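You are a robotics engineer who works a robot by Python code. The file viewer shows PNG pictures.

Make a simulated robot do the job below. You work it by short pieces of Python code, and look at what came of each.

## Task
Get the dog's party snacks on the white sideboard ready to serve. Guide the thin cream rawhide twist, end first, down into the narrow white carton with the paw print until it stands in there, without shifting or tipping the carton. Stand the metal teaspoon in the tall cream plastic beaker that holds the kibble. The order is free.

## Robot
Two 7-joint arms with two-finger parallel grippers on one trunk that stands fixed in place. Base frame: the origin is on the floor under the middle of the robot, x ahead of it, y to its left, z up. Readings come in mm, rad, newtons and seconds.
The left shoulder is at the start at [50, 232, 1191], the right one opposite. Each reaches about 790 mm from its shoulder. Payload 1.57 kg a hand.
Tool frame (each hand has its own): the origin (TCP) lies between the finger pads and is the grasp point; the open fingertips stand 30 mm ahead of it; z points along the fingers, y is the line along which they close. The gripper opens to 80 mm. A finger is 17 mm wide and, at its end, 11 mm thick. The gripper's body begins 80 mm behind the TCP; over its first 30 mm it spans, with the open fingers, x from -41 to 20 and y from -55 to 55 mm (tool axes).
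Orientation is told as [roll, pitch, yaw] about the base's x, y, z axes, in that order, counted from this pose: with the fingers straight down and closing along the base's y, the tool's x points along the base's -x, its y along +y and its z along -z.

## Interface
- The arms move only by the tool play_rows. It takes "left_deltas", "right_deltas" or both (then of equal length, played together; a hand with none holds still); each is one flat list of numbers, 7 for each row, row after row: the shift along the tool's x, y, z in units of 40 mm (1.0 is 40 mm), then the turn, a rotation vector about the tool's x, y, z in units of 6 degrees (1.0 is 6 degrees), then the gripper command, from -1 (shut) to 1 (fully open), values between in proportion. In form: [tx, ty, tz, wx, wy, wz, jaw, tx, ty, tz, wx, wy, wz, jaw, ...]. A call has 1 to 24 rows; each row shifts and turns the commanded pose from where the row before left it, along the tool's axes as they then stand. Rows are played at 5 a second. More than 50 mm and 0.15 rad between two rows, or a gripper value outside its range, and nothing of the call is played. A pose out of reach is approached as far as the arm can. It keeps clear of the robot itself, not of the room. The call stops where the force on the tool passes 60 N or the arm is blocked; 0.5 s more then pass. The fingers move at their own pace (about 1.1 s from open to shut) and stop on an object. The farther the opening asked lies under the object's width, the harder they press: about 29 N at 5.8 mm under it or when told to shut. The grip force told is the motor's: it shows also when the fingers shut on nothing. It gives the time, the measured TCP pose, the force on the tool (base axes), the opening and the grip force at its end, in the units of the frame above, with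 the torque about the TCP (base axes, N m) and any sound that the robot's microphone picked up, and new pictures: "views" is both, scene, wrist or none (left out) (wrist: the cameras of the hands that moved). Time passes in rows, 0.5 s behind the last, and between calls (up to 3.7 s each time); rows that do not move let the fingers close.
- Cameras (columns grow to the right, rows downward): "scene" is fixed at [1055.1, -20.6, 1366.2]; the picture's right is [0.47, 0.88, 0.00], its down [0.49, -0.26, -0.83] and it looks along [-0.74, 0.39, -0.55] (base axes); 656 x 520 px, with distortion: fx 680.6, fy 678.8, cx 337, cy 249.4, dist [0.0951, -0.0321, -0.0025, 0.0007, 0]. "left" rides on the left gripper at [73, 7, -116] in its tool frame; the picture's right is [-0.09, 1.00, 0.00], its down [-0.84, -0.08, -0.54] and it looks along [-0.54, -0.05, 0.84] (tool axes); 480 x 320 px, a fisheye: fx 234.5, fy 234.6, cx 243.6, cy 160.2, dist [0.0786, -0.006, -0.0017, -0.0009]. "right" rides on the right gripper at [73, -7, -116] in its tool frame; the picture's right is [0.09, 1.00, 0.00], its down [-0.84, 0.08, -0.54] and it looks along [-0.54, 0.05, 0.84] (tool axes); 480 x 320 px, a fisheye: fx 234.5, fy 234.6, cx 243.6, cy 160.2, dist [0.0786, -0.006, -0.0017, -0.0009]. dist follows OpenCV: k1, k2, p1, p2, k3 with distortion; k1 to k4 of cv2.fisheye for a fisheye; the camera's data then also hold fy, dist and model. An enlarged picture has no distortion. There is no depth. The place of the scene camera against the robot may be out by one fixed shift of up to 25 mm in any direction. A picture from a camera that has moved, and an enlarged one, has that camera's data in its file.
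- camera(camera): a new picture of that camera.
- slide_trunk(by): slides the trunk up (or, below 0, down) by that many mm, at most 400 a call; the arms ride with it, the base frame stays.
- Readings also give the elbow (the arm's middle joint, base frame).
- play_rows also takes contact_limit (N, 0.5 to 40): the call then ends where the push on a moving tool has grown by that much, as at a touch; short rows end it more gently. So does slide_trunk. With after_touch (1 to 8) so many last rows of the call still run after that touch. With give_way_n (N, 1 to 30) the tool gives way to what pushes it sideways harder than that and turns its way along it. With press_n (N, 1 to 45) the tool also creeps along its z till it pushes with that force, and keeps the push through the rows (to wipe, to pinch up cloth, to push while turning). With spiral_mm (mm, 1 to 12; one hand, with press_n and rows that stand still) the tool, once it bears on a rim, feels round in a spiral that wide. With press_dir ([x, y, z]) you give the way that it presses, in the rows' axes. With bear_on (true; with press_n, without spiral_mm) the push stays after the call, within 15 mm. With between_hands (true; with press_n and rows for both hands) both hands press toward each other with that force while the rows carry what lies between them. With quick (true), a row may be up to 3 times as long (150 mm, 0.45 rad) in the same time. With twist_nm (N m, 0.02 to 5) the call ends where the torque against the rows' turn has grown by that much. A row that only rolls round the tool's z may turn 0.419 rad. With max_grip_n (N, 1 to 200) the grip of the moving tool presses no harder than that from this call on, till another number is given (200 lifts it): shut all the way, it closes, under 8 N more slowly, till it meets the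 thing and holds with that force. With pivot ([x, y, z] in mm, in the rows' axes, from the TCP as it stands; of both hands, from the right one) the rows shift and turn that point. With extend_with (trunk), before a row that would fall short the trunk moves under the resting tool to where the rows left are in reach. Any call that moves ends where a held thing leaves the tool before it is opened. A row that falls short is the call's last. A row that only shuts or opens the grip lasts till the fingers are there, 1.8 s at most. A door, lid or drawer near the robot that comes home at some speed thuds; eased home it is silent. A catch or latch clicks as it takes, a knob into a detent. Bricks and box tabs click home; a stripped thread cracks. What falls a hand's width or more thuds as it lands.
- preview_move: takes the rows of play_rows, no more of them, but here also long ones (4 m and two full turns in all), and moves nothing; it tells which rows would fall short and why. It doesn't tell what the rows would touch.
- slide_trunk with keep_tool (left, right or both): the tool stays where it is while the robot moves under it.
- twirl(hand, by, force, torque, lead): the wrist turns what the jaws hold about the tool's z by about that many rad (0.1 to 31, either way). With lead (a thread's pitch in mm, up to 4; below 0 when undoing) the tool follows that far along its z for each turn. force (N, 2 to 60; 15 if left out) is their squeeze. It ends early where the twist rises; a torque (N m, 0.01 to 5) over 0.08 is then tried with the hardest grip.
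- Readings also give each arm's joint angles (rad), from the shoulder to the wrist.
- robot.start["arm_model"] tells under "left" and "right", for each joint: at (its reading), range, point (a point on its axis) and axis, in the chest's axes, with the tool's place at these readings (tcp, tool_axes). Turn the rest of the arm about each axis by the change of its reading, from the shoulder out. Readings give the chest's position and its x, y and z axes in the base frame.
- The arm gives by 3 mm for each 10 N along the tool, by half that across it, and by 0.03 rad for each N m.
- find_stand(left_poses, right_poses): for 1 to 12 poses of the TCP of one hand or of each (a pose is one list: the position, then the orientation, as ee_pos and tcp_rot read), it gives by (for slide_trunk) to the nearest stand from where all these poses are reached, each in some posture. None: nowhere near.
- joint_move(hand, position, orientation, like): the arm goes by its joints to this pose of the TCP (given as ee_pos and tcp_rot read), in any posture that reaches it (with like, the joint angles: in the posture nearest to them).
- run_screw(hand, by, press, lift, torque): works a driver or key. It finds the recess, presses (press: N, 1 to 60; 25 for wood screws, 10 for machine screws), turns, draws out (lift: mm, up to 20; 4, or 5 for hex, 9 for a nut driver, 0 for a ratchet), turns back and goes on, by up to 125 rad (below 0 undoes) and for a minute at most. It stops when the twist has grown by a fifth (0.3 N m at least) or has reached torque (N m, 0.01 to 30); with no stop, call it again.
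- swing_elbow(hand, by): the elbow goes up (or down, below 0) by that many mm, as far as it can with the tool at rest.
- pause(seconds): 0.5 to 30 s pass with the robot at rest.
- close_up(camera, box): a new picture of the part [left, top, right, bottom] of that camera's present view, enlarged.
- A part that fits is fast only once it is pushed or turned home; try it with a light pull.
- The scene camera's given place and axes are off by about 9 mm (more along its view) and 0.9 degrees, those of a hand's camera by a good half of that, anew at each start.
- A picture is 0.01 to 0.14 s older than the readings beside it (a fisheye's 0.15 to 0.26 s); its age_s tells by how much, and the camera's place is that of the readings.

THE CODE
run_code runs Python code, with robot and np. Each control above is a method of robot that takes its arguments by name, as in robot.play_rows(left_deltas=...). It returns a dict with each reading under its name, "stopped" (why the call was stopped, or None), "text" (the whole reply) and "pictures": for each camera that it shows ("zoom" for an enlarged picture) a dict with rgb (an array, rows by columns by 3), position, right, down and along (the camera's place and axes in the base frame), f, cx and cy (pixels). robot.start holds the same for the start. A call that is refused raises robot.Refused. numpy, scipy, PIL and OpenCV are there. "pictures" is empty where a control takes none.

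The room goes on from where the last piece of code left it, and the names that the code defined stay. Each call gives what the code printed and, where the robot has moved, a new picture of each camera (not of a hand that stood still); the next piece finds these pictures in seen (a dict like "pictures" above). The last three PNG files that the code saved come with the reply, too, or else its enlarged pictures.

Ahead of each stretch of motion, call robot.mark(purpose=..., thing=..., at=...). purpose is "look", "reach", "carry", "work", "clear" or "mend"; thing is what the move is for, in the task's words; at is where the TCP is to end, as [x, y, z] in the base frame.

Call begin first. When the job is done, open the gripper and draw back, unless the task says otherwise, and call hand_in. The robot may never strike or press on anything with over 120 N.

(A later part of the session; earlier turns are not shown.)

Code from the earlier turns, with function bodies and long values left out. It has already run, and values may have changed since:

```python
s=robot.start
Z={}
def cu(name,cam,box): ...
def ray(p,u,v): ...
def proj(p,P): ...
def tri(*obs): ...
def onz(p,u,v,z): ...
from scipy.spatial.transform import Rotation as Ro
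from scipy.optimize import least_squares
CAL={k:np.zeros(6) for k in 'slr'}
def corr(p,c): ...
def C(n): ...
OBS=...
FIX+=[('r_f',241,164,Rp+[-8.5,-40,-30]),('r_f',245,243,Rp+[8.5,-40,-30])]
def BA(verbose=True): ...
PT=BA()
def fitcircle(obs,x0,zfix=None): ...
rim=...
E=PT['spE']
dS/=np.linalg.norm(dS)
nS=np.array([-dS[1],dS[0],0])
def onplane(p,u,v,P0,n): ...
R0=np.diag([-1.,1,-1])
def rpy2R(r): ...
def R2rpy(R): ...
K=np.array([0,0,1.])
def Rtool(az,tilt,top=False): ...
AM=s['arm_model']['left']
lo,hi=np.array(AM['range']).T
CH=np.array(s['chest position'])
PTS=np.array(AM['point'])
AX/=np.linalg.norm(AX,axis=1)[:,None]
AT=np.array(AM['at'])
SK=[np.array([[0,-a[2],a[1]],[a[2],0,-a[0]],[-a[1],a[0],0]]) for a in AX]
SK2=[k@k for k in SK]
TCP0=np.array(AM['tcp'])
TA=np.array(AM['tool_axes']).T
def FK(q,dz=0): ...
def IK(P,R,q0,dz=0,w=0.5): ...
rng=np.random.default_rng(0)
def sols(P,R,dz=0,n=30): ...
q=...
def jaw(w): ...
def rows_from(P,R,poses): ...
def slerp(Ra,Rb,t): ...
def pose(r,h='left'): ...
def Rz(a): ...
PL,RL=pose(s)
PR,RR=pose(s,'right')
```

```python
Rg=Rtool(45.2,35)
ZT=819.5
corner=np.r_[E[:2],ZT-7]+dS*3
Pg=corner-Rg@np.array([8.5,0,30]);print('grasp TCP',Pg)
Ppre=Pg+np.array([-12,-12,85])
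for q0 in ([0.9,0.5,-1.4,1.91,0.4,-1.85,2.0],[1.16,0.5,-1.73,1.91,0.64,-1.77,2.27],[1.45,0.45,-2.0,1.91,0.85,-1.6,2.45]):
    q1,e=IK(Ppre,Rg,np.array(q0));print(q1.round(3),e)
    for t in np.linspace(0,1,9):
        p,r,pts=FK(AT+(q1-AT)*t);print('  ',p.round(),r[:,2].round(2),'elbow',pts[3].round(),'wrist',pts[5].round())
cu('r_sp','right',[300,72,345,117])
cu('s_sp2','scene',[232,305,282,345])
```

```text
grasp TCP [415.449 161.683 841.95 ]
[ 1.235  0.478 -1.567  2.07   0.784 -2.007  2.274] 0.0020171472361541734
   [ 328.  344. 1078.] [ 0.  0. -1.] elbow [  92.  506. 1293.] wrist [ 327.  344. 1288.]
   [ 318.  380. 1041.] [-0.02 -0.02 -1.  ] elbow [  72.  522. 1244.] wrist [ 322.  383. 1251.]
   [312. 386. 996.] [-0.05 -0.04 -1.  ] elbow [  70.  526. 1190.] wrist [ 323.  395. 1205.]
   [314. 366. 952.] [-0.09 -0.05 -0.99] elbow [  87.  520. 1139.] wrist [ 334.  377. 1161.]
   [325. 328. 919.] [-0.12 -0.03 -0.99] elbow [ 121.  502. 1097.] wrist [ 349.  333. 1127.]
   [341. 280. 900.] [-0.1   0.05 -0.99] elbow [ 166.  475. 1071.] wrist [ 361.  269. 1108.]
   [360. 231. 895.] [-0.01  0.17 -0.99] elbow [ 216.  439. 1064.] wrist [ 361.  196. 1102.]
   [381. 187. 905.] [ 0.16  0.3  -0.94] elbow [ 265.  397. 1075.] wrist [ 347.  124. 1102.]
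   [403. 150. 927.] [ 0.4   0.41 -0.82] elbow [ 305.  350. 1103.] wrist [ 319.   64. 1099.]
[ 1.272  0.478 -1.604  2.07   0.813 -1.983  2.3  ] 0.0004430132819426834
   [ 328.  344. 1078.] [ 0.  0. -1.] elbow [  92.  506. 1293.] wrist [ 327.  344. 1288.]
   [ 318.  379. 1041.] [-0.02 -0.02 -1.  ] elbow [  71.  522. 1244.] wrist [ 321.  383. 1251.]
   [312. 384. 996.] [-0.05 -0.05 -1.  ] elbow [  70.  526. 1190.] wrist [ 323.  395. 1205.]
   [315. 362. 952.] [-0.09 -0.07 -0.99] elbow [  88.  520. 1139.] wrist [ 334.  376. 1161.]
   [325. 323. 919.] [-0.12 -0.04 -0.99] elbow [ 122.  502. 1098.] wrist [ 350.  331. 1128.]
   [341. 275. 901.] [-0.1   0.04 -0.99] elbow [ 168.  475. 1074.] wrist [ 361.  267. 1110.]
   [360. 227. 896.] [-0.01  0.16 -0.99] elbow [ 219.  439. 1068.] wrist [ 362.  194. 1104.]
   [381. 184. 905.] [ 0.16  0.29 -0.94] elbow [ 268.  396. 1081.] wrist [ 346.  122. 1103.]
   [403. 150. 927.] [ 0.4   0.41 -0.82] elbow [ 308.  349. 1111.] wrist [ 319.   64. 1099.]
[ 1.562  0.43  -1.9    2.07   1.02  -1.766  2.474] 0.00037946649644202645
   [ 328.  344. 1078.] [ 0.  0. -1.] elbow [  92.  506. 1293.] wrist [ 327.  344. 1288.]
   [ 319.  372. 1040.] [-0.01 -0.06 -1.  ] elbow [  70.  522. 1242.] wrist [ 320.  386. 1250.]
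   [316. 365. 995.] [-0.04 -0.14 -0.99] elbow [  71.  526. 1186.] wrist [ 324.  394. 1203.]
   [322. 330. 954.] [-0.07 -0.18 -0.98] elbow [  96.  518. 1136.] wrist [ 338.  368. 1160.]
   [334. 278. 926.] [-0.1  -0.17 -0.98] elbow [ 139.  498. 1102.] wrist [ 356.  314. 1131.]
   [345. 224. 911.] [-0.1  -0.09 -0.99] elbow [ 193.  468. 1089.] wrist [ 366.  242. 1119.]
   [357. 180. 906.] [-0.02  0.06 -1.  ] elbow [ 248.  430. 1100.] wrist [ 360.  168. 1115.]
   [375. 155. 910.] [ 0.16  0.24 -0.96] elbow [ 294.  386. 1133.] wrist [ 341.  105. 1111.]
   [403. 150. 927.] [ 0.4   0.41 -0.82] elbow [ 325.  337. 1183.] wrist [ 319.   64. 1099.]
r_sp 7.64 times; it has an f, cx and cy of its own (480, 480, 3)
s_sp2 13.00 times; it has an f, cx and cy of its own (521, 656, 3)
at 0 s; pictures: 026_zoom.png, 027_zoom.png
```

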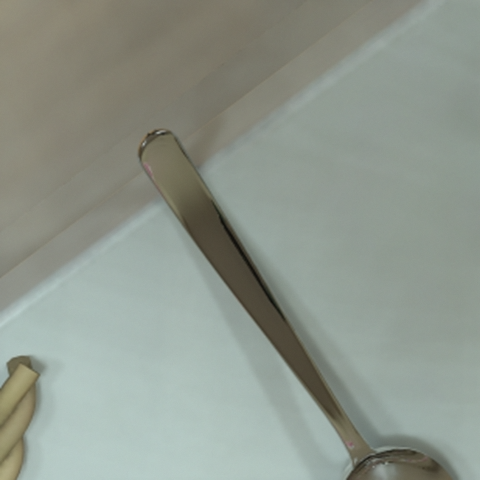

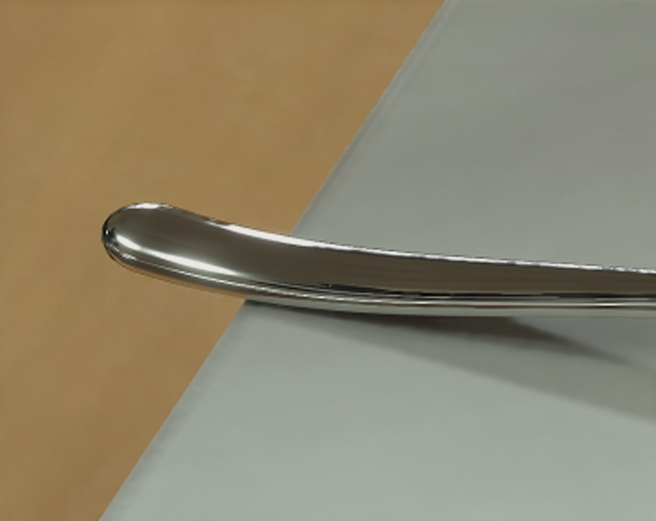

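```python
def ease(t): return t*t*(3-2*t)
def line(P,R,P1,R1,n,w0,w1=None):
    w1=w0 if w1 is None else w1
    P1=np.array(P1,float)
    return [(P+(P1-P)*ease(i/n),slerp(R,R1,ease(i/n)),w0+(w1-w0)*min(1,1.5*i/n)) for i in range(1,n+1)]
def show(r,h='left'):
    print('t',r['time'],'stopped',r['stopped'],{k:v for k,v in r.items() if k.startswith(h) or k=='chest position' or 'sound' in k})
tgt=[390,-150,1110]
robot.mark(purpose='clear',thing='room for the left arm to reach the metal teaspoon',at=tgt)
r=robot.play_rows(right_deltas=rows_from(PR,RR,line(PR,RR,tgt,RR,7,80)));show(r,'right')
if r['stopped'] is None:
    robot.mark(purpose='reach',thing='metal teaspoon',at=Pg.tolist())
    r=robot.joint_move(hand='left',position=Ppre.tolist(),orientation=R2rpy(Rg).tolist(),like=[1.5,0.44,-1.84,2.07,0.98,-1.81,2.44]);print(r['text'])
last=r
```

```text
t 1.9 stopped None {'right_ee_pos': [387.4, -150.8, 1109.5], 'right_tcp_rot': [0.002, 0.001, 0.001], 'right_force': [-0.8, 0.4, 0.2], 'right_moment': [0.02, 0.03, 0.02], 'right_grip_width': 79.9, 'right_gripper_force': 0.0, 'right_joint angles': [1.81, 0.7, -1.415, 1.895, -1.293, 1.798, -1.901], 'right_elbow': [281.5, -405.5, 1249.7], "right joints allow a turn about the tool's z of": [5.061, -1.047], 'chest position': [-0.5, -0.4, 1192.0]}
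time: 6.1
left_ee_pos: [403.9, 149.1, 927.5]
left_tcp_rot: [0.002, -0.609, 0.793]
left_force: [0.3, -0.6, 0.8]
left_moment: [0.01, 0.01, -0.01]
left_grip_width: 80.1
left_gripper_force: 0.1
left_joint angles: [1.553, 0.433, -1.883, 2.068, 1.021, -1.775, 2.468]
left_elbow: [322.3, 339.7, 1178.7]
right_ee_pos: [387.6, -150.5, 1109.7]
right_tcp_rot: [0.0, 0.001, 0.001]
right_force: [0.7, -0.3, 0.1]
right_moment: [-0.02, 0.0, 0.01]
right_grip_width: 79.9
right_gripper_force: 0.0
right_joint angles: [1.812, 0.698, -1.415, 1.894, -1.292, 1.801, -1.899]
right_elbow: [280.2, -408.0, 1249.1]
trunk travel left (down, up): [-360.0, 83.0]
chest position: [0.4, 0.2, 1191.6]
chest axes: [[1.0, 0.0, 0.0001], [0.0, 1.0, 0.0], [-0.0001, 0.0, 1.0]]
at 6 s; pictures: scene, right, left
```

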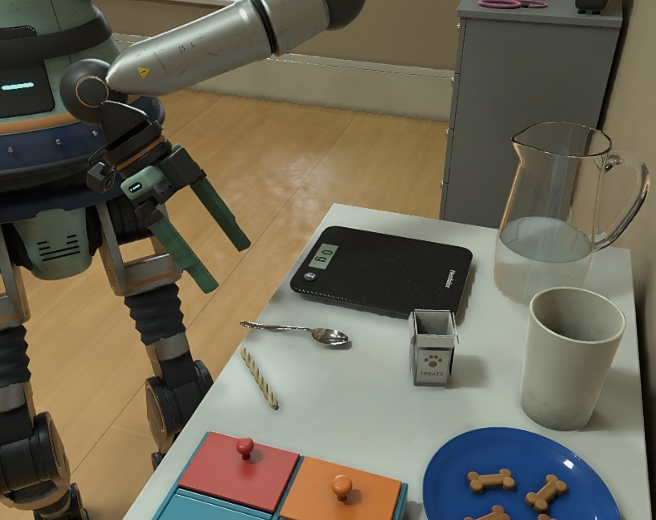

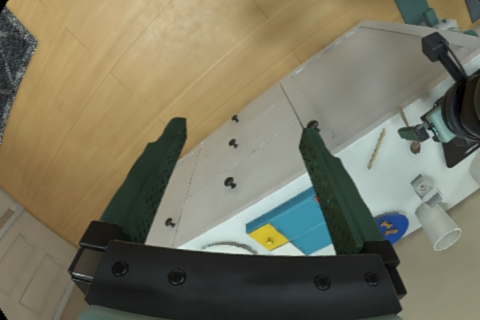

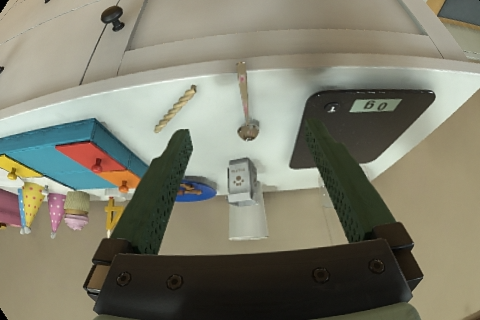

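```python
cu('l1_sp','left',[195,50,295,150])
cu('l1_tw','left',[140,75,210,145])
cu('l1_c','left',[200,152,295,247])
print({k:v for k,v in Z['l1_sp'].items() if k!='rgb'})
```

```text
l1_sp 4.44 times; it has an f, cx and cy of its own (480, 480, 3)
l1_tw 6.05 times; it has an f, cx and cy of its own (480, 480, 3)
l1_c 4.82 times; it has an f, cx and cy of its own (480, 480, 3)
{'position': array([309.4,  63.5, 979.4]), 'right': array([-0.655,  0.753,  0.051]), 'down': array([0.32 , 0.216, 0.923]), 'along': array([ 0.684,  0.621, -0.383]), 'f': 1040.8, 'cx': 232.7, 'cy': 525.3, 'age_s': 0.193}
at 6 s; pictures: 031_zoom.png, 032_zoom.png, 033_zoom.png
```

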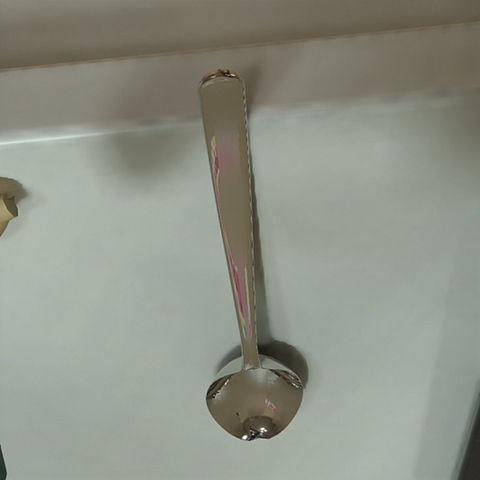

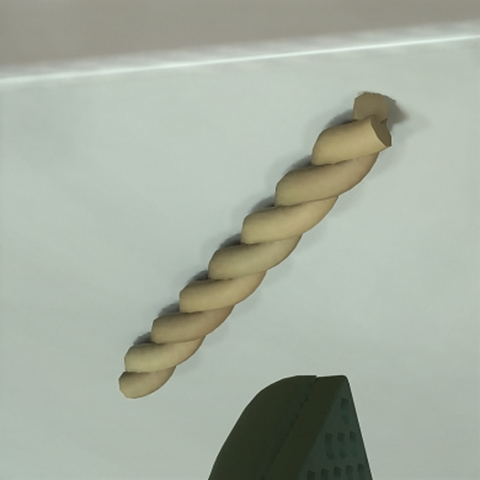

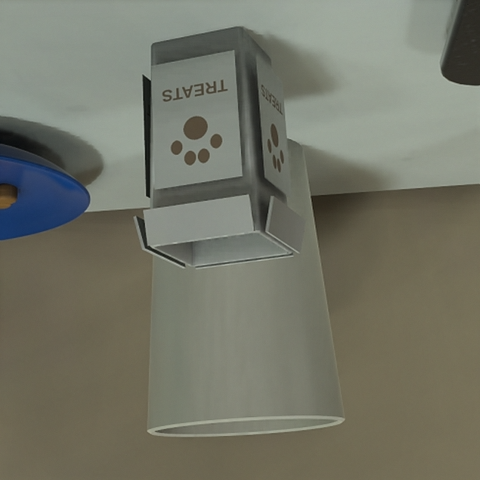

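```python
cu('s1_f','scene',[175,225,305,335])
cu('l1_sc','left',[330,75,420,135])
cu('r1_c','right',[355,110,470,260])
r=robot.camera(camera='left');print(r['text'],r.keys())
```

```text
s1_f 4.72 times; it has an f, cx and cy of its own (521, 656, 3)
l1_sc 3.79 times; it has an f, cx and cy of its own (480, 480, 3)
r1_c 2.27 times; it has an f, cx and cy of its own (480, 480, 3)
taken dict_keys(['stopped', 'text', 'taken', 'pictures'])
at 6 s; pictures: 034_zoom.png, 035_zoom.png, 036_zoom.png
```

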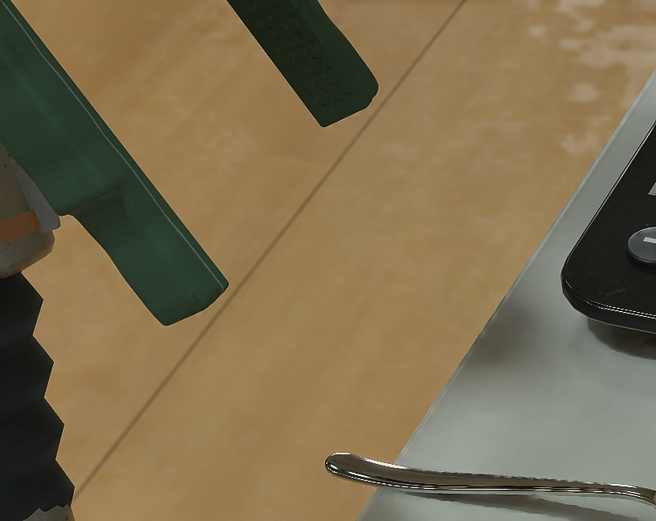

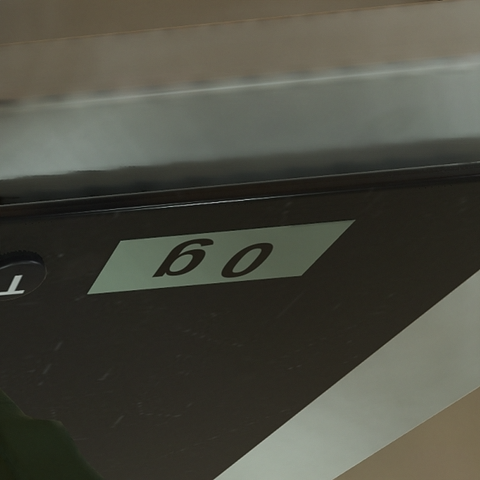

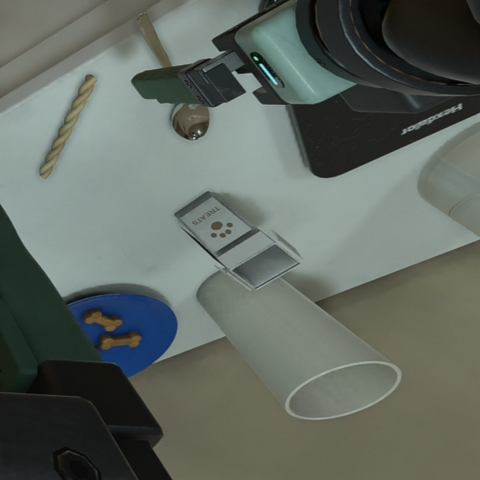

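```python
P1,R1=pose(last)
OBS['spE']=[('s_sp2',104,228),('r_sp',153,131),('l_items',73,154),('l1_sp',220,71)]
OBS['spN'].append(('l1_sp',252,367))
OBS['twA'].append(('l1_tw',376,118))
OBS['twB'].append(('r1_c',43,177))
OBS['d1'].append(('l1_sc',356,220));OBS['d2'].append(('l1_sc',301,276));OBS['d3'].append(('l1_sc',87,294));OBS['d4'].append(('l1_sc',121,240))
OBS['c2'].append(('r1_c',300,263));OBS['c3'].append(('r1_c',254,289));OBS['c1'].append(('r1_c',274,242))
FIX+=[('s1_f',324,127,P1+R1@[8.5,40,30]),('s1_f',370,104,P1+R1@[-8.5,40,30]),('s1_f',229,285,P1+R1@[-8.5,-40,30])]
PT=BA()
for n,u,v,P in FIX: print(n,(proj(C(n),P)[0]-[u,v]).round(1))
E=PT['spE'];dS=(PT['spN']-E);dS[2]=0;dS/=np.linalg.norm(dS);nS=np.array([-dS[1],dS[0],0]);print(dS)
def loc(P): return np.round([(P-E)@dS,(P-E)@nS,P[2]],1)
print('end by l1 alone',loc(onz(C('l1_sp'),220,71,E[2])),'sides',loc(onz(C('l1_sp'),201,110,821.5)),loc(onz(C('l1_sp'),247,106,821.5)))
for z in (818,820):
    print(z,'edge l1',[loc(onz(C('l1_sp'),*q,z)) for q in [(0,143),(190,118),(260,110),(470,87)]],'scene',[loc(onz(C('s_sp2'),*q,z)) for q in [(100,520),(245,301),(445,0)]])
```

```text
{'s': array([-8.566,  6.706, -3.433,  0.005, -0.003, -0.012]), 'l': array([ 0.141,  3.279, -2.905, -0.002, -0.005,  0.002]), 'r': array([-0.855,  2.16 , -0.381, -0.006,  0.002, -0.001])} -2.603212618698013 rms 0.8936481937701759
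twA [474.2 150.3 827.7] [0.7 0.6 1. ] [[-1.1, 1.7], [1.6, -1.0], [-0.1, 0.3]]
twB [573.7 150.2 827.3] [0.9 0.9 1.3] [[1.3, -0.8], [-1.4, 0.5], [-0.4, -2.3]]
spE [420.7 166.5 824.8] [0.6 0.5 1. ] [[0.9, -2.7], [-1.7, 1.0], [1.5, -1.0], [-0.5, -1.0]]
spT [518.1 264.9 834.5] [1.1 0.9 1.4] [[-3.1, 2.1], [6.2, -1.4], [0.4, 2.2]]
spN [486.6 232.9 835.6] [0.6 0.6 0.9] [[0.2, 0.8], [1.4, 1.5], [-1.2, -0.6], [0.1, -0.1]]
c1 [576.4 315.2 898.5] [0.8 0.9 1.2] [[-0.8, 1.2], [0.2, 2.0], [1.5, -1.1], [0.1, -0.1]]
c2 [594.8 350.7 898.4] [0.8 0.9 1.1] [[0.3, -0.2], [-0.5, -0.1], [0.8, 1.2], [-0.7, -2.4]]
c3 [629.3 331.1 898.9] [0.9 1.  1.2] [[1.2, -1.6], [-0.5, -0.8], [-0.7, 1.1], [-1.0, -1.2]]
c4 [610.5 295.9 898.8] [0.9 0.9 1.1] [[-0.3, 0.1], [0.3, 0.1]]
d1 [327.1 326.5 841.1] [0.8 0.8 1.1] [[-0.0, 0.8], [-0.4, -0.7], [0.6, 0.1], [-0.2, 0.2]]
d2 [344.1 343.1 841.5] [0.7 0.8 1.2] [[-0.4, 1.1], [-0.1, -0.4], [0.4, 0.1], [-0.0, 0.2]]
d3 [386.1 301.4 841.2] [0.7 0.8 1.1] [[-0.1, 0.9], [-0.6, 0.3], [1.3, 0.9], [0.2, -0.2]]
d4 [368.9 284.1 841.1] [0.7 0.8 1.1] [[-0.4, 0.4], [-0.1, 2.4], [0.5, 0.5], [0.4, -0.4]]
s_lf [-1.   4.4]
s_lf [1.5 9.4]
s_lf [5.8 7.2]
s_rf [-2.   9.9]
s_rf [ 0.1 11.3]
s_rf [3.2 7.2]
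l_items [ 4.7 -8.5]
l_items [ 5.  -5.9]
l_scale [-2.9 -3.4]
l_scale [-3.7 -1.5]
r_items [-3.2 -8.2]
r_items [-3.8 -4.4]
r_f [ 3. -9.]
r_f [ 2.5 -4.9]
s1_f [-4.3 11.3]
s1_f [-3.3 12.2]
s1_f [3.1 6.6]
[0.704 0.71  0.   ]
end by l1 alone [  0.2   0.1 824.8] sides [ 13.2  -4.9 821.5] [ 13.4   4.6 821.5]
818 edge l1 [array([ 20.6, -49.5, 818. ]), array([ 18.8,  -7.7, 818. ]), array([ 18.4,   7.3, 818. ]), array([ 17.8,  51.5, 818. ])] scene [array([ 13.4, -31.9, 818. ]), array([ 13.5,   1.2, 818. ]), array([ 13.7,  50.4, 818. ])]
820 edge l1 [array([ 18.5, -48.9, 820. ]), array([ 16.7,  -7.6, 820. ]), array([ 16.4,   7.3, 820. ]), array([ 15.7,  51. , 820. ])] scene [array([ 14.5, -33.9, 820. ]), array([ 14.6,  -0.9, 820. ]), array([ 14.8,  48.1, 820. ])]
at 6 s; pictures: none, as the robot has not moved
```

```python
PL0,RL0=pose(s);PR0,RR0=pose(s,'right')
FX=[('s_lf',438,404,PL0,RL0,1,1),('s_lf',464,418,PL0,RL0,-1,1),('s_lf',208,466,PL0,RL0,-1,-1),
('s_rf',475,375,PR0,RR0,1,1),('s_rf',487,395,PR0,RR0,-1,1),('s_rf',196,452,PR0,RR0,-1,-1),
('l_items',245,135,PL0,RL0,1,-1),('l_items',268,228,PL0,RL0,-1,-1),('l_scale',333,267,PL0,RL0,1,1),('l_scale',331,321,PL0,RL0,-1,1),
('r_items',134,296,PR0,RR0,1,1),('r_items',116,365,PR0,RR0,-1,1),('r_f',241,164,PR0,RR0,1,-1),('r_f',245,243,PR0,RR0,-1,-1),
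('s1_f',324,127,P1,R1,1,1),('s1_f',370,104,P1,R1,-1,1),('s1_f',229,285,P1,R1,-1,-1),('l1_tw',346,376,P1,R1,1,-1)]
for n,P,R in (('l_items',PL0,RL0),('l1_sp',P1,R1),('r_items',PR0,RR0)): print(n,R.T@(Z[n]['position']-P),R.T@Z[n]['along'])
def BA(tipsd=10,show_pts=True):
    names=list(OBS)
    x0=np.r_[np.zeros(18),30,8.5,40,np.concatenate([tri(*[(Z[n],u,v) for n,u,v in OBS[k]])[0] for k in names])]
    def rob(r): return np.sign(r)*np.sqrt(2*(np.sqrt(1+r*r)-1))
    def res(x):
        cal={k:x[6*i:6*i+6] for i,k in enumerate('slr')}
        cams={}
        def g(n):
            if n not in cams: cams[n]=corr(Z[n],cal[n[0]])
            return cams[n]
        r=[cal['s'][:3]/15,cal['s'][3:]/0.012]
        for k in 'lr': r+=[cal[k][:3]/3.5,cal[k][3:]/0.007]
        r.append([(x[18]-30)/tipsd,(x[19]-8.5)/1,(x[20]-40)/.7])
        for n,u,v,P,R,a,b in FX: r.append(rob((proj(g(n),P+R@[a*x[19],b*x[20],x[18]])[0]-[u,v])/2.5))
        for i,k in enumerate(names):
            P=x[21+3*i:24+3*i]
            for n,u,v in OBS[k]: r.append(rob((proj(g(n),P)[0]-[u,v])/max(1.3,0.5*Z[n]['f']/np.linalg.norm(P-Z[n]['position']))))
        return np.concatenate(r)
    o=least_squares(res,x0,x_scale='jac')
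    for i,k in enumerate('slr'): CAL[k]=o.x[6*i:6*i+6]
    PT={k:o.x[21+3*i:24+3*i] for i,k in enumerate(names)}
    sd=np.sqrt(np.diag(np.linalg.inv(o.jac.T@o.jac)));x=o.x
    print(CAL,x[18:21],sd[18:21],'cost',o.cost)
    print([(proj(C(n),P+R@[a*x[19],b*x[20],x[18]])[0]-[u,v]).round().tolist() for n,u,v,P,R,a,b in FX])
    for i,k in enumerate(names):
        if k[0]!='d': print(k,PT[k].round(1),sd[21+3*i:24+3*i].round(1))
    return PT
PT=BA(0.2);PT=BA(10)
```

```text
l_items [  74.081    4.988 -114.269] [-0.538 -0.052  0.841]
l1_sp [  74.723    7.492 -115.375] [-0.538 -0.053  0.841]
r_items [  73.623   -6.926 -116.126] [-0.54  0.05  0.84]
{'s': array([-3.752, 11.018, -3.923,  0.007, -0.008, -0.011]), 'l': array([-0.313,  2.291, -2.816, -0.001, -0.004, -0.002]), 'r': array([-0.319,  0.795, -0.445, -0.007, -0.001, -0.   ])} [29.955  8.208 40.658] [0.195 0.175 0.223] cost 37.400800153698455
[[1.0, -2.0], [3.0, 2.0], [3.0, 1.0], [-1.0, 3.0], [0.0, 3.0], [-1.0, -0.0], [3.0, -0.0], [3.0, -1.0], [1.0, 2.0], [0.0, 2.0], [-0.0, -1.0], [-0.0, -0.0], [-1.0, -1.0], [-1.0, -0.0], [-2.0, 2.0], [-3.0, 3.0], [0.0, -1.0], [-11.0, 2.0]]
twA [475.  150.1 826. ] [0.6 0.5 0.6]
twB [574.5 150.1 824.5] [0.8 0.7 1. ]
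spE [420.8 166.  823.8] [0.6 0.5 0.7]
spT [518.6 264.8 832.3] [0.7 0.7 0.9]
spN [487.  232.7 833.6] [0.5 0.5 0.7]
c1 [577.3 315.5 896. ] [0.7 0.7 0.9]
c2 [595.6 351.1 895.8] [0.7 0.8 0.9]
c3 [630.4 331.6 896.5] [0.8 0.8 1. ]
c4 [611.7 296.1 896.3] [0.9 0.8 0.9]
{'s': array([-3.858, 10.838, -4.663,  0.008, -0.009, -0.009]), 'l': array([-0.134,  3.107, -3.543, -0.   , -0.005, -0.001]), 'r': array([-0.188,  1.573, -1.283, -0.006, -0.002, -0.001])} [28.859  8.207 40.642] [0.918 0.175 0.224] cost 36.768228302670785
[[1.0, -3.0], [2.0, 1.0], [3.0, 0.0], [-1.0, 3.0], [1.0, 3.0], [0.0, 0.0], [3.0, -0.0], [2.0, -1.0], [1.0, 2.0], [0.0, 2.0], [-0.0, -1.0], [-0.0, -0.0], [-1.0, -1.0], [-1.0, -0.0], [-3.0, 2.0], [-4.0, 3.0], [-1.0, -1.0], [-11.0, 2.0]]
twA [474.6 149.7 826.8] [0.6 0.6 0.9]
twB [574.2 149.7 825.2] [0.8 0.8 1.2]
spE [420.4 165.7 824.5] [0.6 0.6 1. ]
spT [518.4 264.5 832.9] [0.8 0.8 1.1]
spN [486.8 232.4 834.3] [0.6 0.6 0.9]
c1 [577.2 315.1 896.5] [0.7 0.8 1. ]
c2 [595.6 350.7 896.4] [0.7 0.8 1. ]
c3 [630.3 331.2 897. ] [0.8 0.9 1.1]
c4 [611.7 295.8 896.8] [0.9 0.9 1. ]
at 6 s; pictures: none, as the robot has not moved
```

```python
MOUNT={}
for k,sg,n,R in (('l',1,'l_items',RL0),('r',-1,'r_items',RR0)):
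    M=R.T@np.array([Z[n]['right'],Z[n]['down'],Z[n]['along']]).T
    MOUNT[k]=(np.array([73,7*sg,-116.]),M)
def toolcam(n,cal=None):
    q=dict(Z[n]);q['position']=MOUNT[n[0]][0];q['right'],q['down'],q['along']=MOUNT[n[0]][1].T
    return corr(q,(cal or CAL)[n[0]])
ST={}
def st(n): return {'l0':'l','r0':'r'}.get(n.split('_')[0],n.split('_')[0])
def C(n): return corr(Z[n],CAL[n[0]]+ST.get(st(n),0))
FX=[f for f in FX if f[0]!='l1_tw']+[('l1_tw',346,376,P1,R1,1,-1)]
def BA():
    names=list(OBS);sts=sorted({st(n) for k in names for n,_,_ in OBS[k] if n[0]!='s'});fs=sorted({f[0] for f in FX if f[0][0]=='s'})
    i1=21+3*len(names);i2=i1+6*len(sts)
    x0=np.r_[np.zeros(18),30,8.5,40,np.concatenate([tri(*[(Z[n],u,v) for n,u,v in OBS[k]])[0] for k in names]),np.zeros(6*len(sts)+3*len(fs))]
    def rob(r): return r*np.sqrt(2/(np.sqrt(1+r*r)+1))
    def res(x):
        cal={k:x[6*i:6*i+6] for i,k in enumerate('slr')};S={k:x[i1+6*i:i1+6*i+6] for i,k in enumerate(sts)};F={k:x[i2+3*i:i2+3*i+3] for i,k in enumerate(fs)}
        cams={}
        def g(n):
            if n not in cams: cams[n]=corr(Z[n],cal[n[0]]+S.get(st(n),0))
            return cams[n]
        r=[cal['s'][:3]/15,cal['s'][3:]/0.012,x[i2:]/0.7]
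        for k in 'lr': r+=[cal[k][:3]/3.5,cal[k][3:]/0.007]
        for v in S.values(): r+=[v[:3]/1.0,v[3:]/0.002]
        r.append([(x[18]-30)/.5,(x[19]-8.5)/1,(x[20]-40)/.7])
        for n,u,v,P,R,a,b in FX:
            q=np.array([a*x[19],b*x[20],x[18]])
            uv=proj(g(n),P+F[n]+R@q) if n[0]=='s' else proj(toolcam(n,cal),q)
            r.append(rob((uv[0]-[u,v])/2.))
        for i,k in enumerate(names):
            P=x[21+3*i:24+3*i]
            for n,u,v in OBS[k]: r.append(rob((proj(g(n),P)[0]-[u,v])/max(1.0,0.5*Z[n]['f']/np.linalg.norm(P-Z[n]['position']))))
        return np.concatenate(r)
    o=least_squares(res,x0,x_scale='jac');x=o.x
    for i,k in enumerate('slr'): CAL[k]=x[6*i:6*i+6]
    for i,k in enumerate(sts): ST[k]=x[i1+6*i:i1+6*i+6]
    PT={k:x[21+3*i:24+3*i] for i,k in enumerate(names)}
    sd=np.sqrt(np.diag(np.linalg.inv(o.jac.T@o.jac)))
    print(CAL,ST,x[18:21],fs,x[i2:],'cost',o.cost)
    for i,k in enumerate(names):
        if k[0]!='d': print(k,PT[k].round(1),sd[21+3*i:24+3*i].round(1))
    return PT
PT=BA()
E=PT['spE'];dS=(PT['spN']-E);dS[2]=0;dS/=np.linalg.norm(dS);nS=np.array([-dS[1],dS[0],0]);print(dS)
for z in (819,821,823):
    print(z,'edge l1',[loc(onz(C('l1_sp'),*q,z))[0] for q in [(0,143),(190,118),(260,110),(470,87)]],'scene',[loc(onz(C('s_sp2'),*q,z))[0] for q in [(100,520),(245,301),(445,0)]])
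for q in [(26,192),(75,205),(100,210),(130,213),(160,215),(200,216),(250,218),(617,280)]: print(loc(onplane(C('s_sp'),*q,E,nS)))
print('base',fitcircle([('s_beaker',[(186,410),(200,440),(240,471),(280,486),(325,491),(365,483),(388,463)]),('l_cont',[(251,255),(270,232),(310,222),(345,230),(360,245)])],[720,380,820,35]))
```

```text
{'s': array([-4.508, 10.183, -3.952,  0.006, -0.008, -0.009]), 'l': array([-2.816,  0.576, -1.733, -0.002,  0.001,  0.003]), 'r': array([ 0.055,  0.609, -1.159, -0.005, -0.003, -0.001])} {'l': array([ 0.27 ,  0.592,  0.077, -0.001,  0.   , -0.   ]), 'l1': array([ 0.743, -0.201, -0.417,  0.   ,  0.001,  0.   ]), 'r': array([ 0.052,  0.547,  0.214, -0.001,  0.   ,  0.   ]), 'r1': array([-0.194, -0.266,  0.08 ,  0.001, -0.001, -0.   ])} [30.03   8.17  40.758] ['s1_f', 's_lf', 's_rf'] [ 0.111  0.073 -0.013 -0.029 -0.421 -0.46  -0.161  0.18   0.413] cost 31.004150069605696
twA [474.6 149.6 824.9] [1.  0.7 1.1]
twB [574.4 149.6 824.1] [1.1 0.9 1.2]
spE [420.7 165.7 822.1] [0.9 0.7 1. ]
spT [519.  264.4 831.5] [1.1 0.9 1.3]
spN [486.7 232.4 832.4] [0.9 0.7 1.1]
c1 [577.  315.  894.8] [1.  1.  1.2]
c2 [595.8 350.6 895.1] [1.  1.  1.2]
c3 [630.3 331.1 895.6] [1.1 1.1 1.3]
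c4 [611.6 295.6 895.5] [1.1 1.  1.3]
[0.703 0.711 0.   ]
819 edge l1 [np.float64(16.6), np.float64(14.8), np.float64(14.4), np.float64(13.8)] scene [np.float64(15.6), np.float64(15.7), np.float64(15.9)]
821 edge l1 [np.float64(14.5), np.float64(12.7), np.float64(12.4), np.float64(11.7)] scene [np.float64(16.7), np.float64(16.8), np.float64(17.0)]
823 edge l1 [np.float64(12.4), np.float64(10.6), np.float64(10.3), np.float64(9.6)] scene [np.float64(17.8), np.float64(17.9), np.float64(18.1)]
[ -0.1   0.  821.4]
[ 11.9   0.  820.6]
[ 18.    0.  820.7]
[ 25.4  -0.  821.7]
[ 32.8  -0.  823. ]
[ 42.6  -0.  825.2]
[ 54.7   0.  827.6]
[139.8  -0.  832. ]
base (array([701.1, 417.2, 820.5,  35.9]), array([-0.2,  0.4, -0.1, -0.4, -0.2,  0.5,  0.1, -0.3,  0.8, -0.2, -0.2,
       -0. ]))
at 6 s; pictures: none, as the robot has not moved
```

```python
ZT=820
corner=np.r_[E[:2],ZT-7]+dS*2
Pg=corner-Rg@np.array([8.3,0,30]);print('grasp TCP',Pg)
Pc,Rc=Ppre.copy(),Rg.copy()
Pn=Pg-14*Rg[:,2]
robot.mark(purpose='reach',thing='metal teaspoon',at=Pg.tolist())
r=robot.play_rows(left_deltas=rows_from(Pc,Rc,line(Pc,Rc,Pn,Rg,7,80,30)));show(r);last=r
Pc=Pn;print(Pn,R2rpy(Rg))
cu('s2_f','scene',[200,265,310,365])
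cu('l2_sp','left',[195,85,300,190])
cu('r2_sp','right',[365,95,435,165])
```

```text
grasp TCP [414.783 159.774 842.335]
t 8.0 stopped None {'left_ee_pos': [410.3, 153.5, 852.3], 'left_tcp_rot': [0.003, -0.611, 0.783], 'left_force': [1.0, -0.8, -0.2], 'left_moment': [-0.01, 0.01, -0.01], 'left_grip_width': 29.5, 'left_gripper_force': 0.0, 'left_joint angles': [1.421, 0.398, -2.004, 1.941, 0.855, -1.656, 2.485], 'left_elbow': [322.4, 331.5, 1140.2], "left joints allow a turn about the tool's z of": [5.76, -1.047], 'chest position': [0.5, 0.2, 1191.9]}
[409.124 154.076 853.803] [ 0.    -0.611  0.789]
s2_f 5.21 times; it has an f, cx and cy of its own (521, 656, 3)
l2_sp 4.39 times; it has an f, cx and cy of its own (480, 480, 3)
r2_sp 4.44 times; it has an f, cx and cy of its own (480, 480, 3)
at 8 s; pictures: scene, left, 039_zoom.png, 040_zoom.png, 041_zoom.png
```

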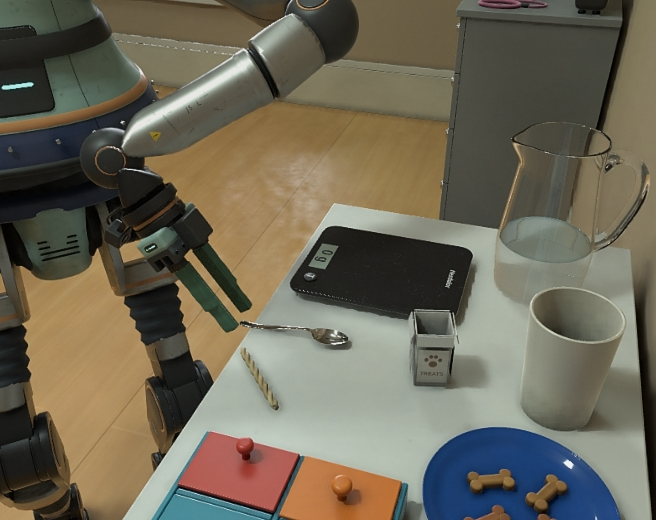

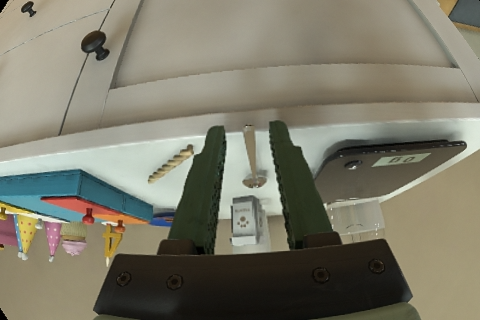

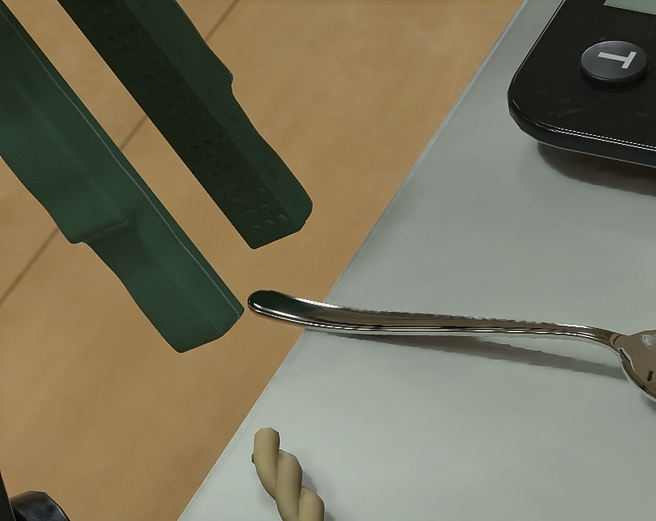

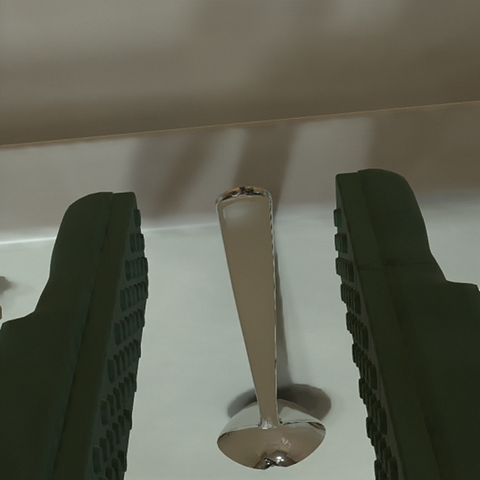

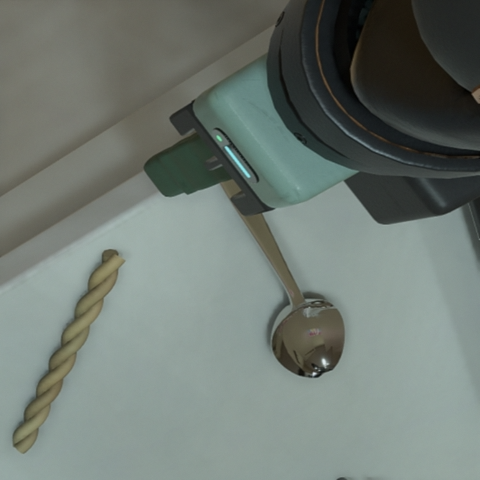

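```python
P2,R2=pose(last)
e2=tri((C('s2_f'),249,302),(C('l2_sp'),244,190));f2=tri((C('s2_f'),253,249),(C('l2_sp'),336,175))
print(e2,f2,P2+R2@[8.2,15.5,30])
print('end in tool, rel. to finger corner',Rg.T@(e2[0]-f2[0])+[8.2,15.5,30],' expected',Rg.T@(E-Pc))
print('loc corner',loc(f2[0]),'end',loc(e2[0]))
for z in (818,819,820,821): print(z,[loc(onz(C('l2_sp'),*q,z))[0] for q in [(30,240),(180,225),(310,212)]],[loc(onz(C('s2_f'),*q,z))[0] for q in [(178,520),(303,331),(524,0)]])
```

```text
(array([421. , 165.6, 820.9]), [0.0, 0.0]) (array([406.3, 172. , 823.6]), [0.6, 0.6]) [406.722 171.934 823.062]
end in tool, rel. to finger corner [ 4.984  0.56  35.548]  expected [ 4.722 -0.004 35.403]
loc corner [ -5.7  14.6 823.6] end [  0.1  -0.3 820.9]
818 [np.float64(15.4), np.float64(15.0), np.float64(14.6)] [np.float64(15.0), np.float64(15.1), np.float64(15.9)]
819 [np.float64(13.6), np.float64(13.2), np.float64(12.8)] [np.float64(15.6), np.float64(15.7), np.float64(16.5)]
820 [np.float64(11.8), np.float64(11.4), np.float64(11.0)] [np.float64(16.1), np.float64(16.2), np.float64(17.0)]
821 [np.float64(10.0), np.float64(9.5), np.float64(9.2)] [np.float64(16.7), np.float64(16.8), np.float64(17.6)]
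at 8 s; pictures: none, as the robot has not moved
```

```python
Pg=Pc+Rg@[0,0.4,14.3]
robot.mark(purpose='reach',thing='metal teaspoon',at=Pg.tolist())
r=robot.play_rows(left_deltas=rows_from(Pc,Rc,line(Pc,Rc,Pg,Rg,4,30,24)),contact_limit=4);show(r);last=r
if r['stopped'] is None:
    Pc=Pg
    r=robot.play_rows(left_deltas=[0,0,0,0,0,0,-1],max_grip_n=22);show(r);last=r
cu('s3_f','scene',[215,270,360,385])
cu('l3_sp','left',[195,100,300,205])
```

```text
t 9.2 stopped None {'left_ee_pos': [414.7, 159.2, 841.8], 'left_tcp_rot': [0.003, -0.613, 0.792], 'left_force': [-0.1, -0.1, 0.6], 'left_moment': [0.0, -0.02, -0.02], 'left_grip_width': 23.9, 'left_gripper_force': 0.0, 'left_joint angles': [1.398, 0.405, -2.016, 1.908, 0.829, -1.63, 2.478], 'left_elbow': [325.3, 331.4, 1134.4], "left joints allow a turn about the tool's z of": [5.76, -1.745], 'chest position': [0.5, 0.2, 1191.9]}
t 10.3 stopped None {'left_ee_pos': [414.9, 159.2, 841.9], 'left_tcp_rot': [0.003, -0.613, 0.792], 'left_force': [-0.3, -0.3, 0.3], 'left_mean force': [-0.1, 0.15, -0.21], 'left_moment': [-0.02, 0.03, 0.01], 'left_grip_width': 8.7, 'left_gripper_force': 21.2, 'left_joint angles': [1.398, 0.405, -2.016, 1.908, 0.831, -1.63, 2.478], 'left_elbow': [325.3, 331.4, 1134.4], "left joints allow a turn about the tool's z of": [5.76, -1.745], 'chest position': [0.5, 0.2, 1191.9]}
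s3_f 4.53 times; it has an f, cx and cy of its own (521, 656, 3)
l3_sp 4.43 times; it has an f, cx and cy of its own (480, 480, 3)
at 10 s; pictures: scene, left, 045_zoom.png, 046_zoom.png
```

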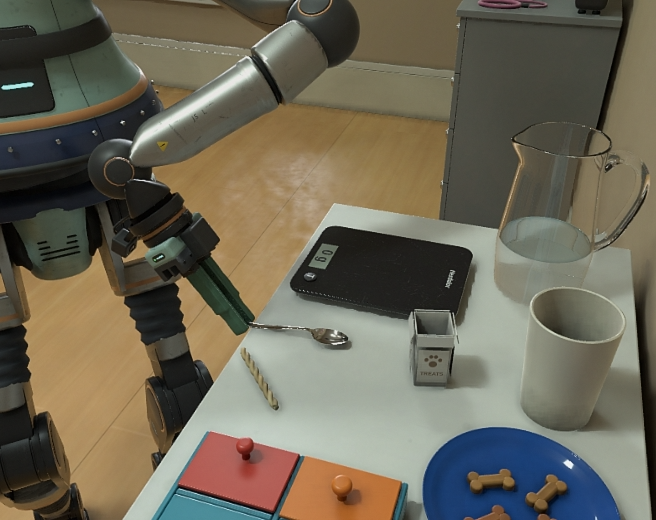

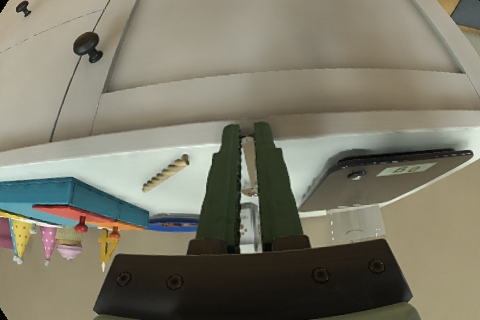

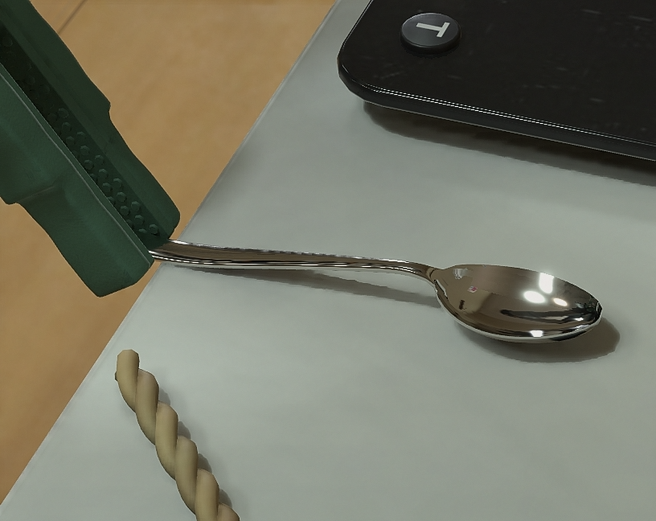

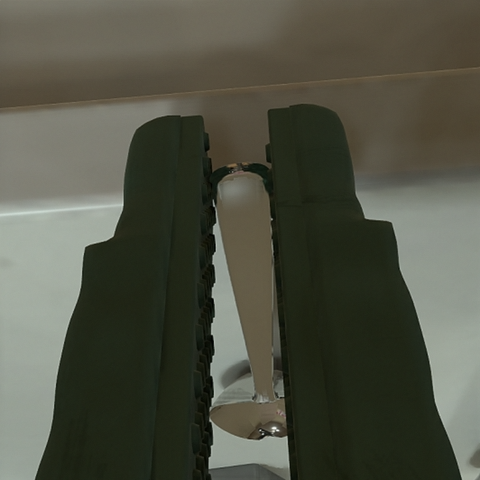

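```python
tipT=Rg.T@(PT['spT']-Pg);endT=Rg.T@(E-Pg);print(tipT,endT)
rim2=rim+[('r1_c',[(285,407),(300,383),(340,366),(380,361),(402,373),(385,398),(345,415),(305,420)])]
BK,rr=fitcircle(rim2,[700,417,944,44]);print(BK,rr)
def Rcar(u): return Rtool(45.2+(22-45.2)*u,35+15*u)@Rz(180*u)
Rb=Rcar(1);eB=np.array([np.cos(np.radians(22)),np.sin(np.radians(22)),0])
Pb=np.r_[BK[:2],BK[2]+22]-Rb@tipT;print('above beaker',Pb)
def bez(pts,t):
    pts=[np.array(p,float) for p in pts]
    while len(pts)>1: pts=[a+(b-a)*t for a,b in zip(pts,pts[1:])]
    return pts[0]
def trap(n,k):
    v=np.minimum(1,np.minimum(np.arange(1,n+1),np.arange(n,0,-1))/(k+1));return np.cumsum(v)/v.sum()
Pm=Pg+[22,22,85];u0=0.13
seqA=[(bez([Pg,Pg+[0,0,55],Pm],t),Rcar(u),0) for t,u in zip(trap(8,2),np.r_[0,0,0,trap(5,1)*u0])]
seqB=[(bez([Pm,Pm+[50,45,120],Pb+[-110,-100,25],Pb],t),Rcar(u0+(1-u0)*u),0) for t,u in zip(trap(24,4),trap(24,2))]
q=np.array(last['left_joint angles'])
for p,R_,w in (seqA+seqB)[::2]:
    q,e=IK(p,R_,q);print(p.round(),(p+R_@tipT).round(),q.round(2),round(e,1))
d=np.array(rows_from(Pg,Rg,seqA+seqB)).reshape(-1,7);print(np.radians(np.linalg.norm(d[:,3:6],axis=1)*6).max())
seq=(seqA+seqB)[1::2]+[(Pb-[0,0,143],Rb,0)]
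seq+=[([640,380,1030],Rb,30),([563,150,920],Rtool(0,0,True),30),([563,150,851],Rtool(0,0,True),30),([563,150,920],Rtool(0,0,True),30),([585,323,1020],Rtool(0,80,True),30),([585,323,920],Rtool(0,80,True),30)]
print(robot.preview_move(left_deltas=rows_from(Pg,Rg,seq))['text'])
```

```text
[-114.733   -0.572   93.296] [ 4.722 -0.404 21.103]
[700.8 418.1 944.2  44. ] [-0.2 -0.2 -0.  -0.   0.2 -0.8 -0.2 -0.2 -0.5 -0.1  0.  -0.9 -1.  -1.4
  0.5  0.1 -0.6 -0.8 -0.1 -0.3  0.5 -0.   2.5  0.6  0.4  0.5  1.4 -0.1
  0.8]
above beaker [ 703.128  418.424 1114.06 ]
[415. 160. 848.] [519. 265. 838.] [ 1.41  0.42 -2.01  1.92  0.84 -1.63  2.47] 0.0
[417. 163. 876.] [521. 267. 865.] [ 1.47  0.44 -1.97  1.97  0.89 -1.67  2.45] 0.0
[424. 170. 904.] [542. 259. 895.] [ 1.56  0.47 -1.98  2.02  0.94 -1.67  2.26] 0.0
[434. 180. 924.] [566. 246. 913.] [ 1.64  0.5  -2.    2.04  0.97 -1.64  2.01] 0.0
[438. 184. 931.] [575. 238. 919.] [ 1.67  0.51 -2.02  2.05  0.98 -1.62  1.9 ] 0.0
[446. 191. 948.] [590. 220. 931.] [ 1.74  0.53 -2.04  2.06  1.   -1.6   1.65] 0.0
[463. 205. 979.] [608. 205. 951.] [ 1.85  0.58 -2.07  2.06  1.04 -1.55  1.31] 0.0
[ 484.  224. 1010.] [623. 197. 969.] [ 1.95  0.63 -2.09  2.04  1.07 -1.5   0.94] 0.0
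[ 508.  245. 1039.] [635. 195. 982.] [ 2.04  0.68 -2.12  1.99  1.1  -1.43  0.55] 0.0
[ 534.  268. 1064.] [643. 202. 989.] [ 2.1   0.72 -2.15  1.91  1.12 -1.36  0.16] 0.0
[ 562.  292. 1085.] [650. 219. 992.] [ 2.15  0.74 -2.19  1.81  1.14 -1.28 -0.23] 0.0
[ 591.  318. 1101.] [657. 245. 991.] [ 2.17  0.75 -2.22  1.68  1.16 -1.18 -0.62] 0.0
[ 622.  346. 1112.] [666. 281. 987.] [ 2.16  0.74 -2.24  1.54  1.2  -1.07 -1.02] 0.0
[ 654.  374. 1118.] [678. 326. 980.] [ 2.12  0.72 -2.25  1.36  1.25 -0.96 -1.42] 0.0
[ 683.  401. 1117.] [692. 374. 972.] [ 2.06  0.69 -2.25  1.18  1.32 -0.86 -1.83] 0.0
[ 700.  415. 1115.] [699. 411. 967.] [ 2.01  0.68 -2.24  1.06  1.37 -0.79 -2.14] 0.0
0.13762239820164116
every row is in reach
at 10 s; pictures: scene
```

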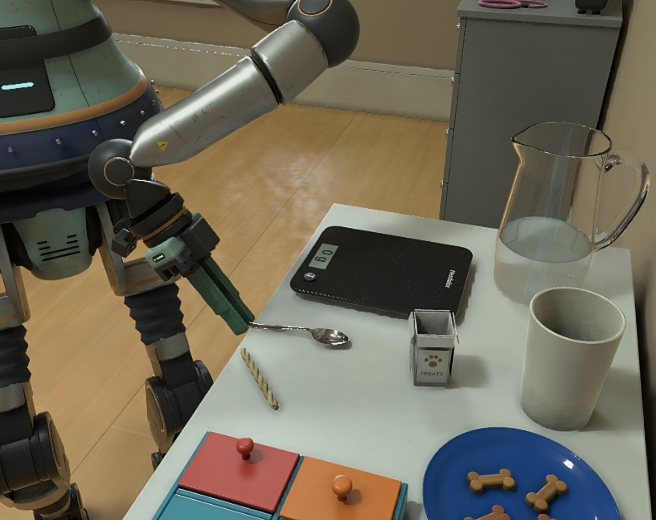

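```python
robot.mark(purpose='carry',thing='metal teaspoon',at=(Pb-[0,0,135]).tolist())
r=robot.play_rows(left_deltas=rows_from(Pg,Rg,seqA));show(r);last=r
Pc,Rc=seqA[-1][:2]
z=cu('s4','scene',[220,200,420,360]);print(proj(C('s4'),Pc+Rc@tipT))
```

```text
t 12.3 stopped None {'left_ee_pos': [436.3, 181.0, 925.6], 'left_tcp_rot': [0.289, -0.585, 0.237], 'left_force': [0.3, 0.0, -0.8], 'left_moment': [-0.04, -0.01, 0.01], 'left_grip_width': 8.7, 'left_gripper_force': 21.2, 'left_joint angles': [1.648, 0.513, -2.002, 2.051, 0.97, -1.639, 1.95], 'left_elbow': [316.6, 360.3, 1205.2], "left joints allow a turn about the tool's z of": [5.236, -1.396], 'chest position': [0.5, 0.2, 1191.4]}
s4 3.25 times; it has an f, cx and cy of its own (521, 656, 3)
[[434.336 367.983]]
at 12 s; pictures: scene, left, 051_zoom.png
```

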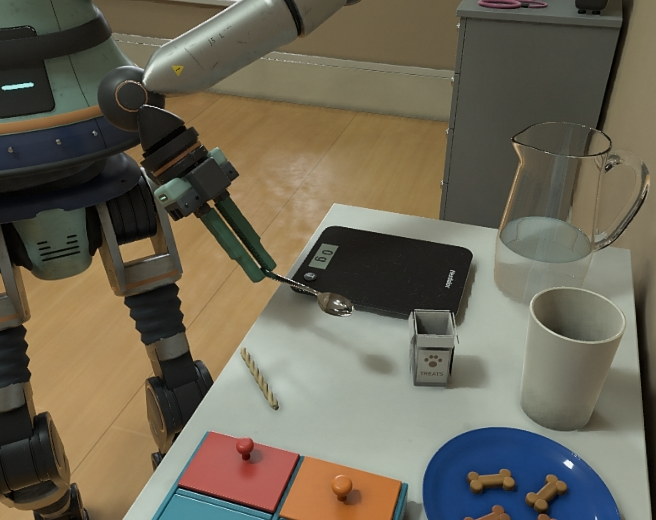

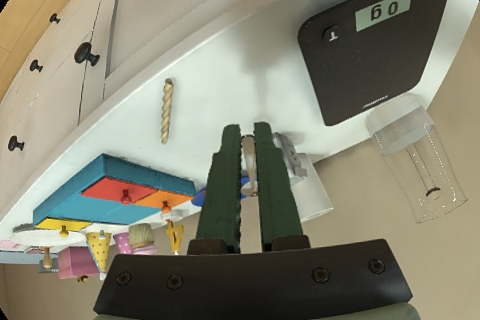

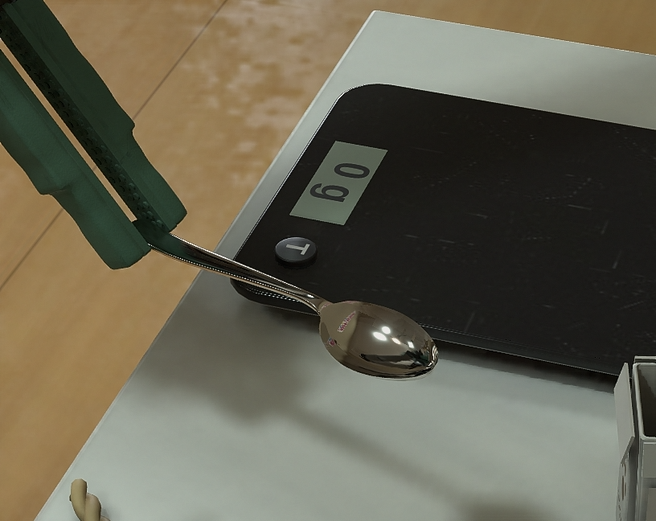

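```python
r=robot.play_rows(left_deltas=rows_from(Pc,Rc,seqB));show(r);last=r
Pc,Rc=seqB[-1][:2];print(Pc,R2rpy(Rc))
z=cu('s5','scene',[440,110,656,360]);print(proj(C('s5'),Pc+Rc@tipT))
z=cu('l5','left',[180,130,320,250])
z=cu('r5','right',[370,170,480,300]);print(proj(C('r5'),Pc+Rc@tipT))
```

```text
t 15.0 stopped stopped in row 12 (left hand): the held thing left the tool; the commanded pose is now the measured one {'left_ee_pos': [543.0, 277.9, 1075.7], 'left_tcp_rot': [0.746, 0.122, -1.136], 'left_force': [0.7, -1.0, 0.2], 'left_moment': [0.03, 0.01, -0.02], 'left_grip_width': 0.3, 'left_gripper_force': 22.9, 'left_joint angles': [2.143, 0.728, -2.176, 1.876, 1.141, -1.326, 0.002], 'left_elbow': [251.1, 416.6, 1308.0], "left joints allow a turn about the tool's z of": [2.967, -3.142], 'chest position': [0.5, 0.3, 1191.4]}
[ 703.128  418.424 1114.06 ] [ 0.     0.873 -2.758]
s5 2.09 times; it has an f, cx and cy of its own (521, 656, 3)
[[453.329 385.448]]
l5 3.22 times; it has an f, cx and cy of its own (480, 480, 3)
r5 1.96 times; it has an f, cx and cy of its own (480, 480, 3)
[[274.343 232.556]]
at 15 s; pictures: scene, left, 054_zoom.png, 055_zoom.png, 056_zoom.png
```

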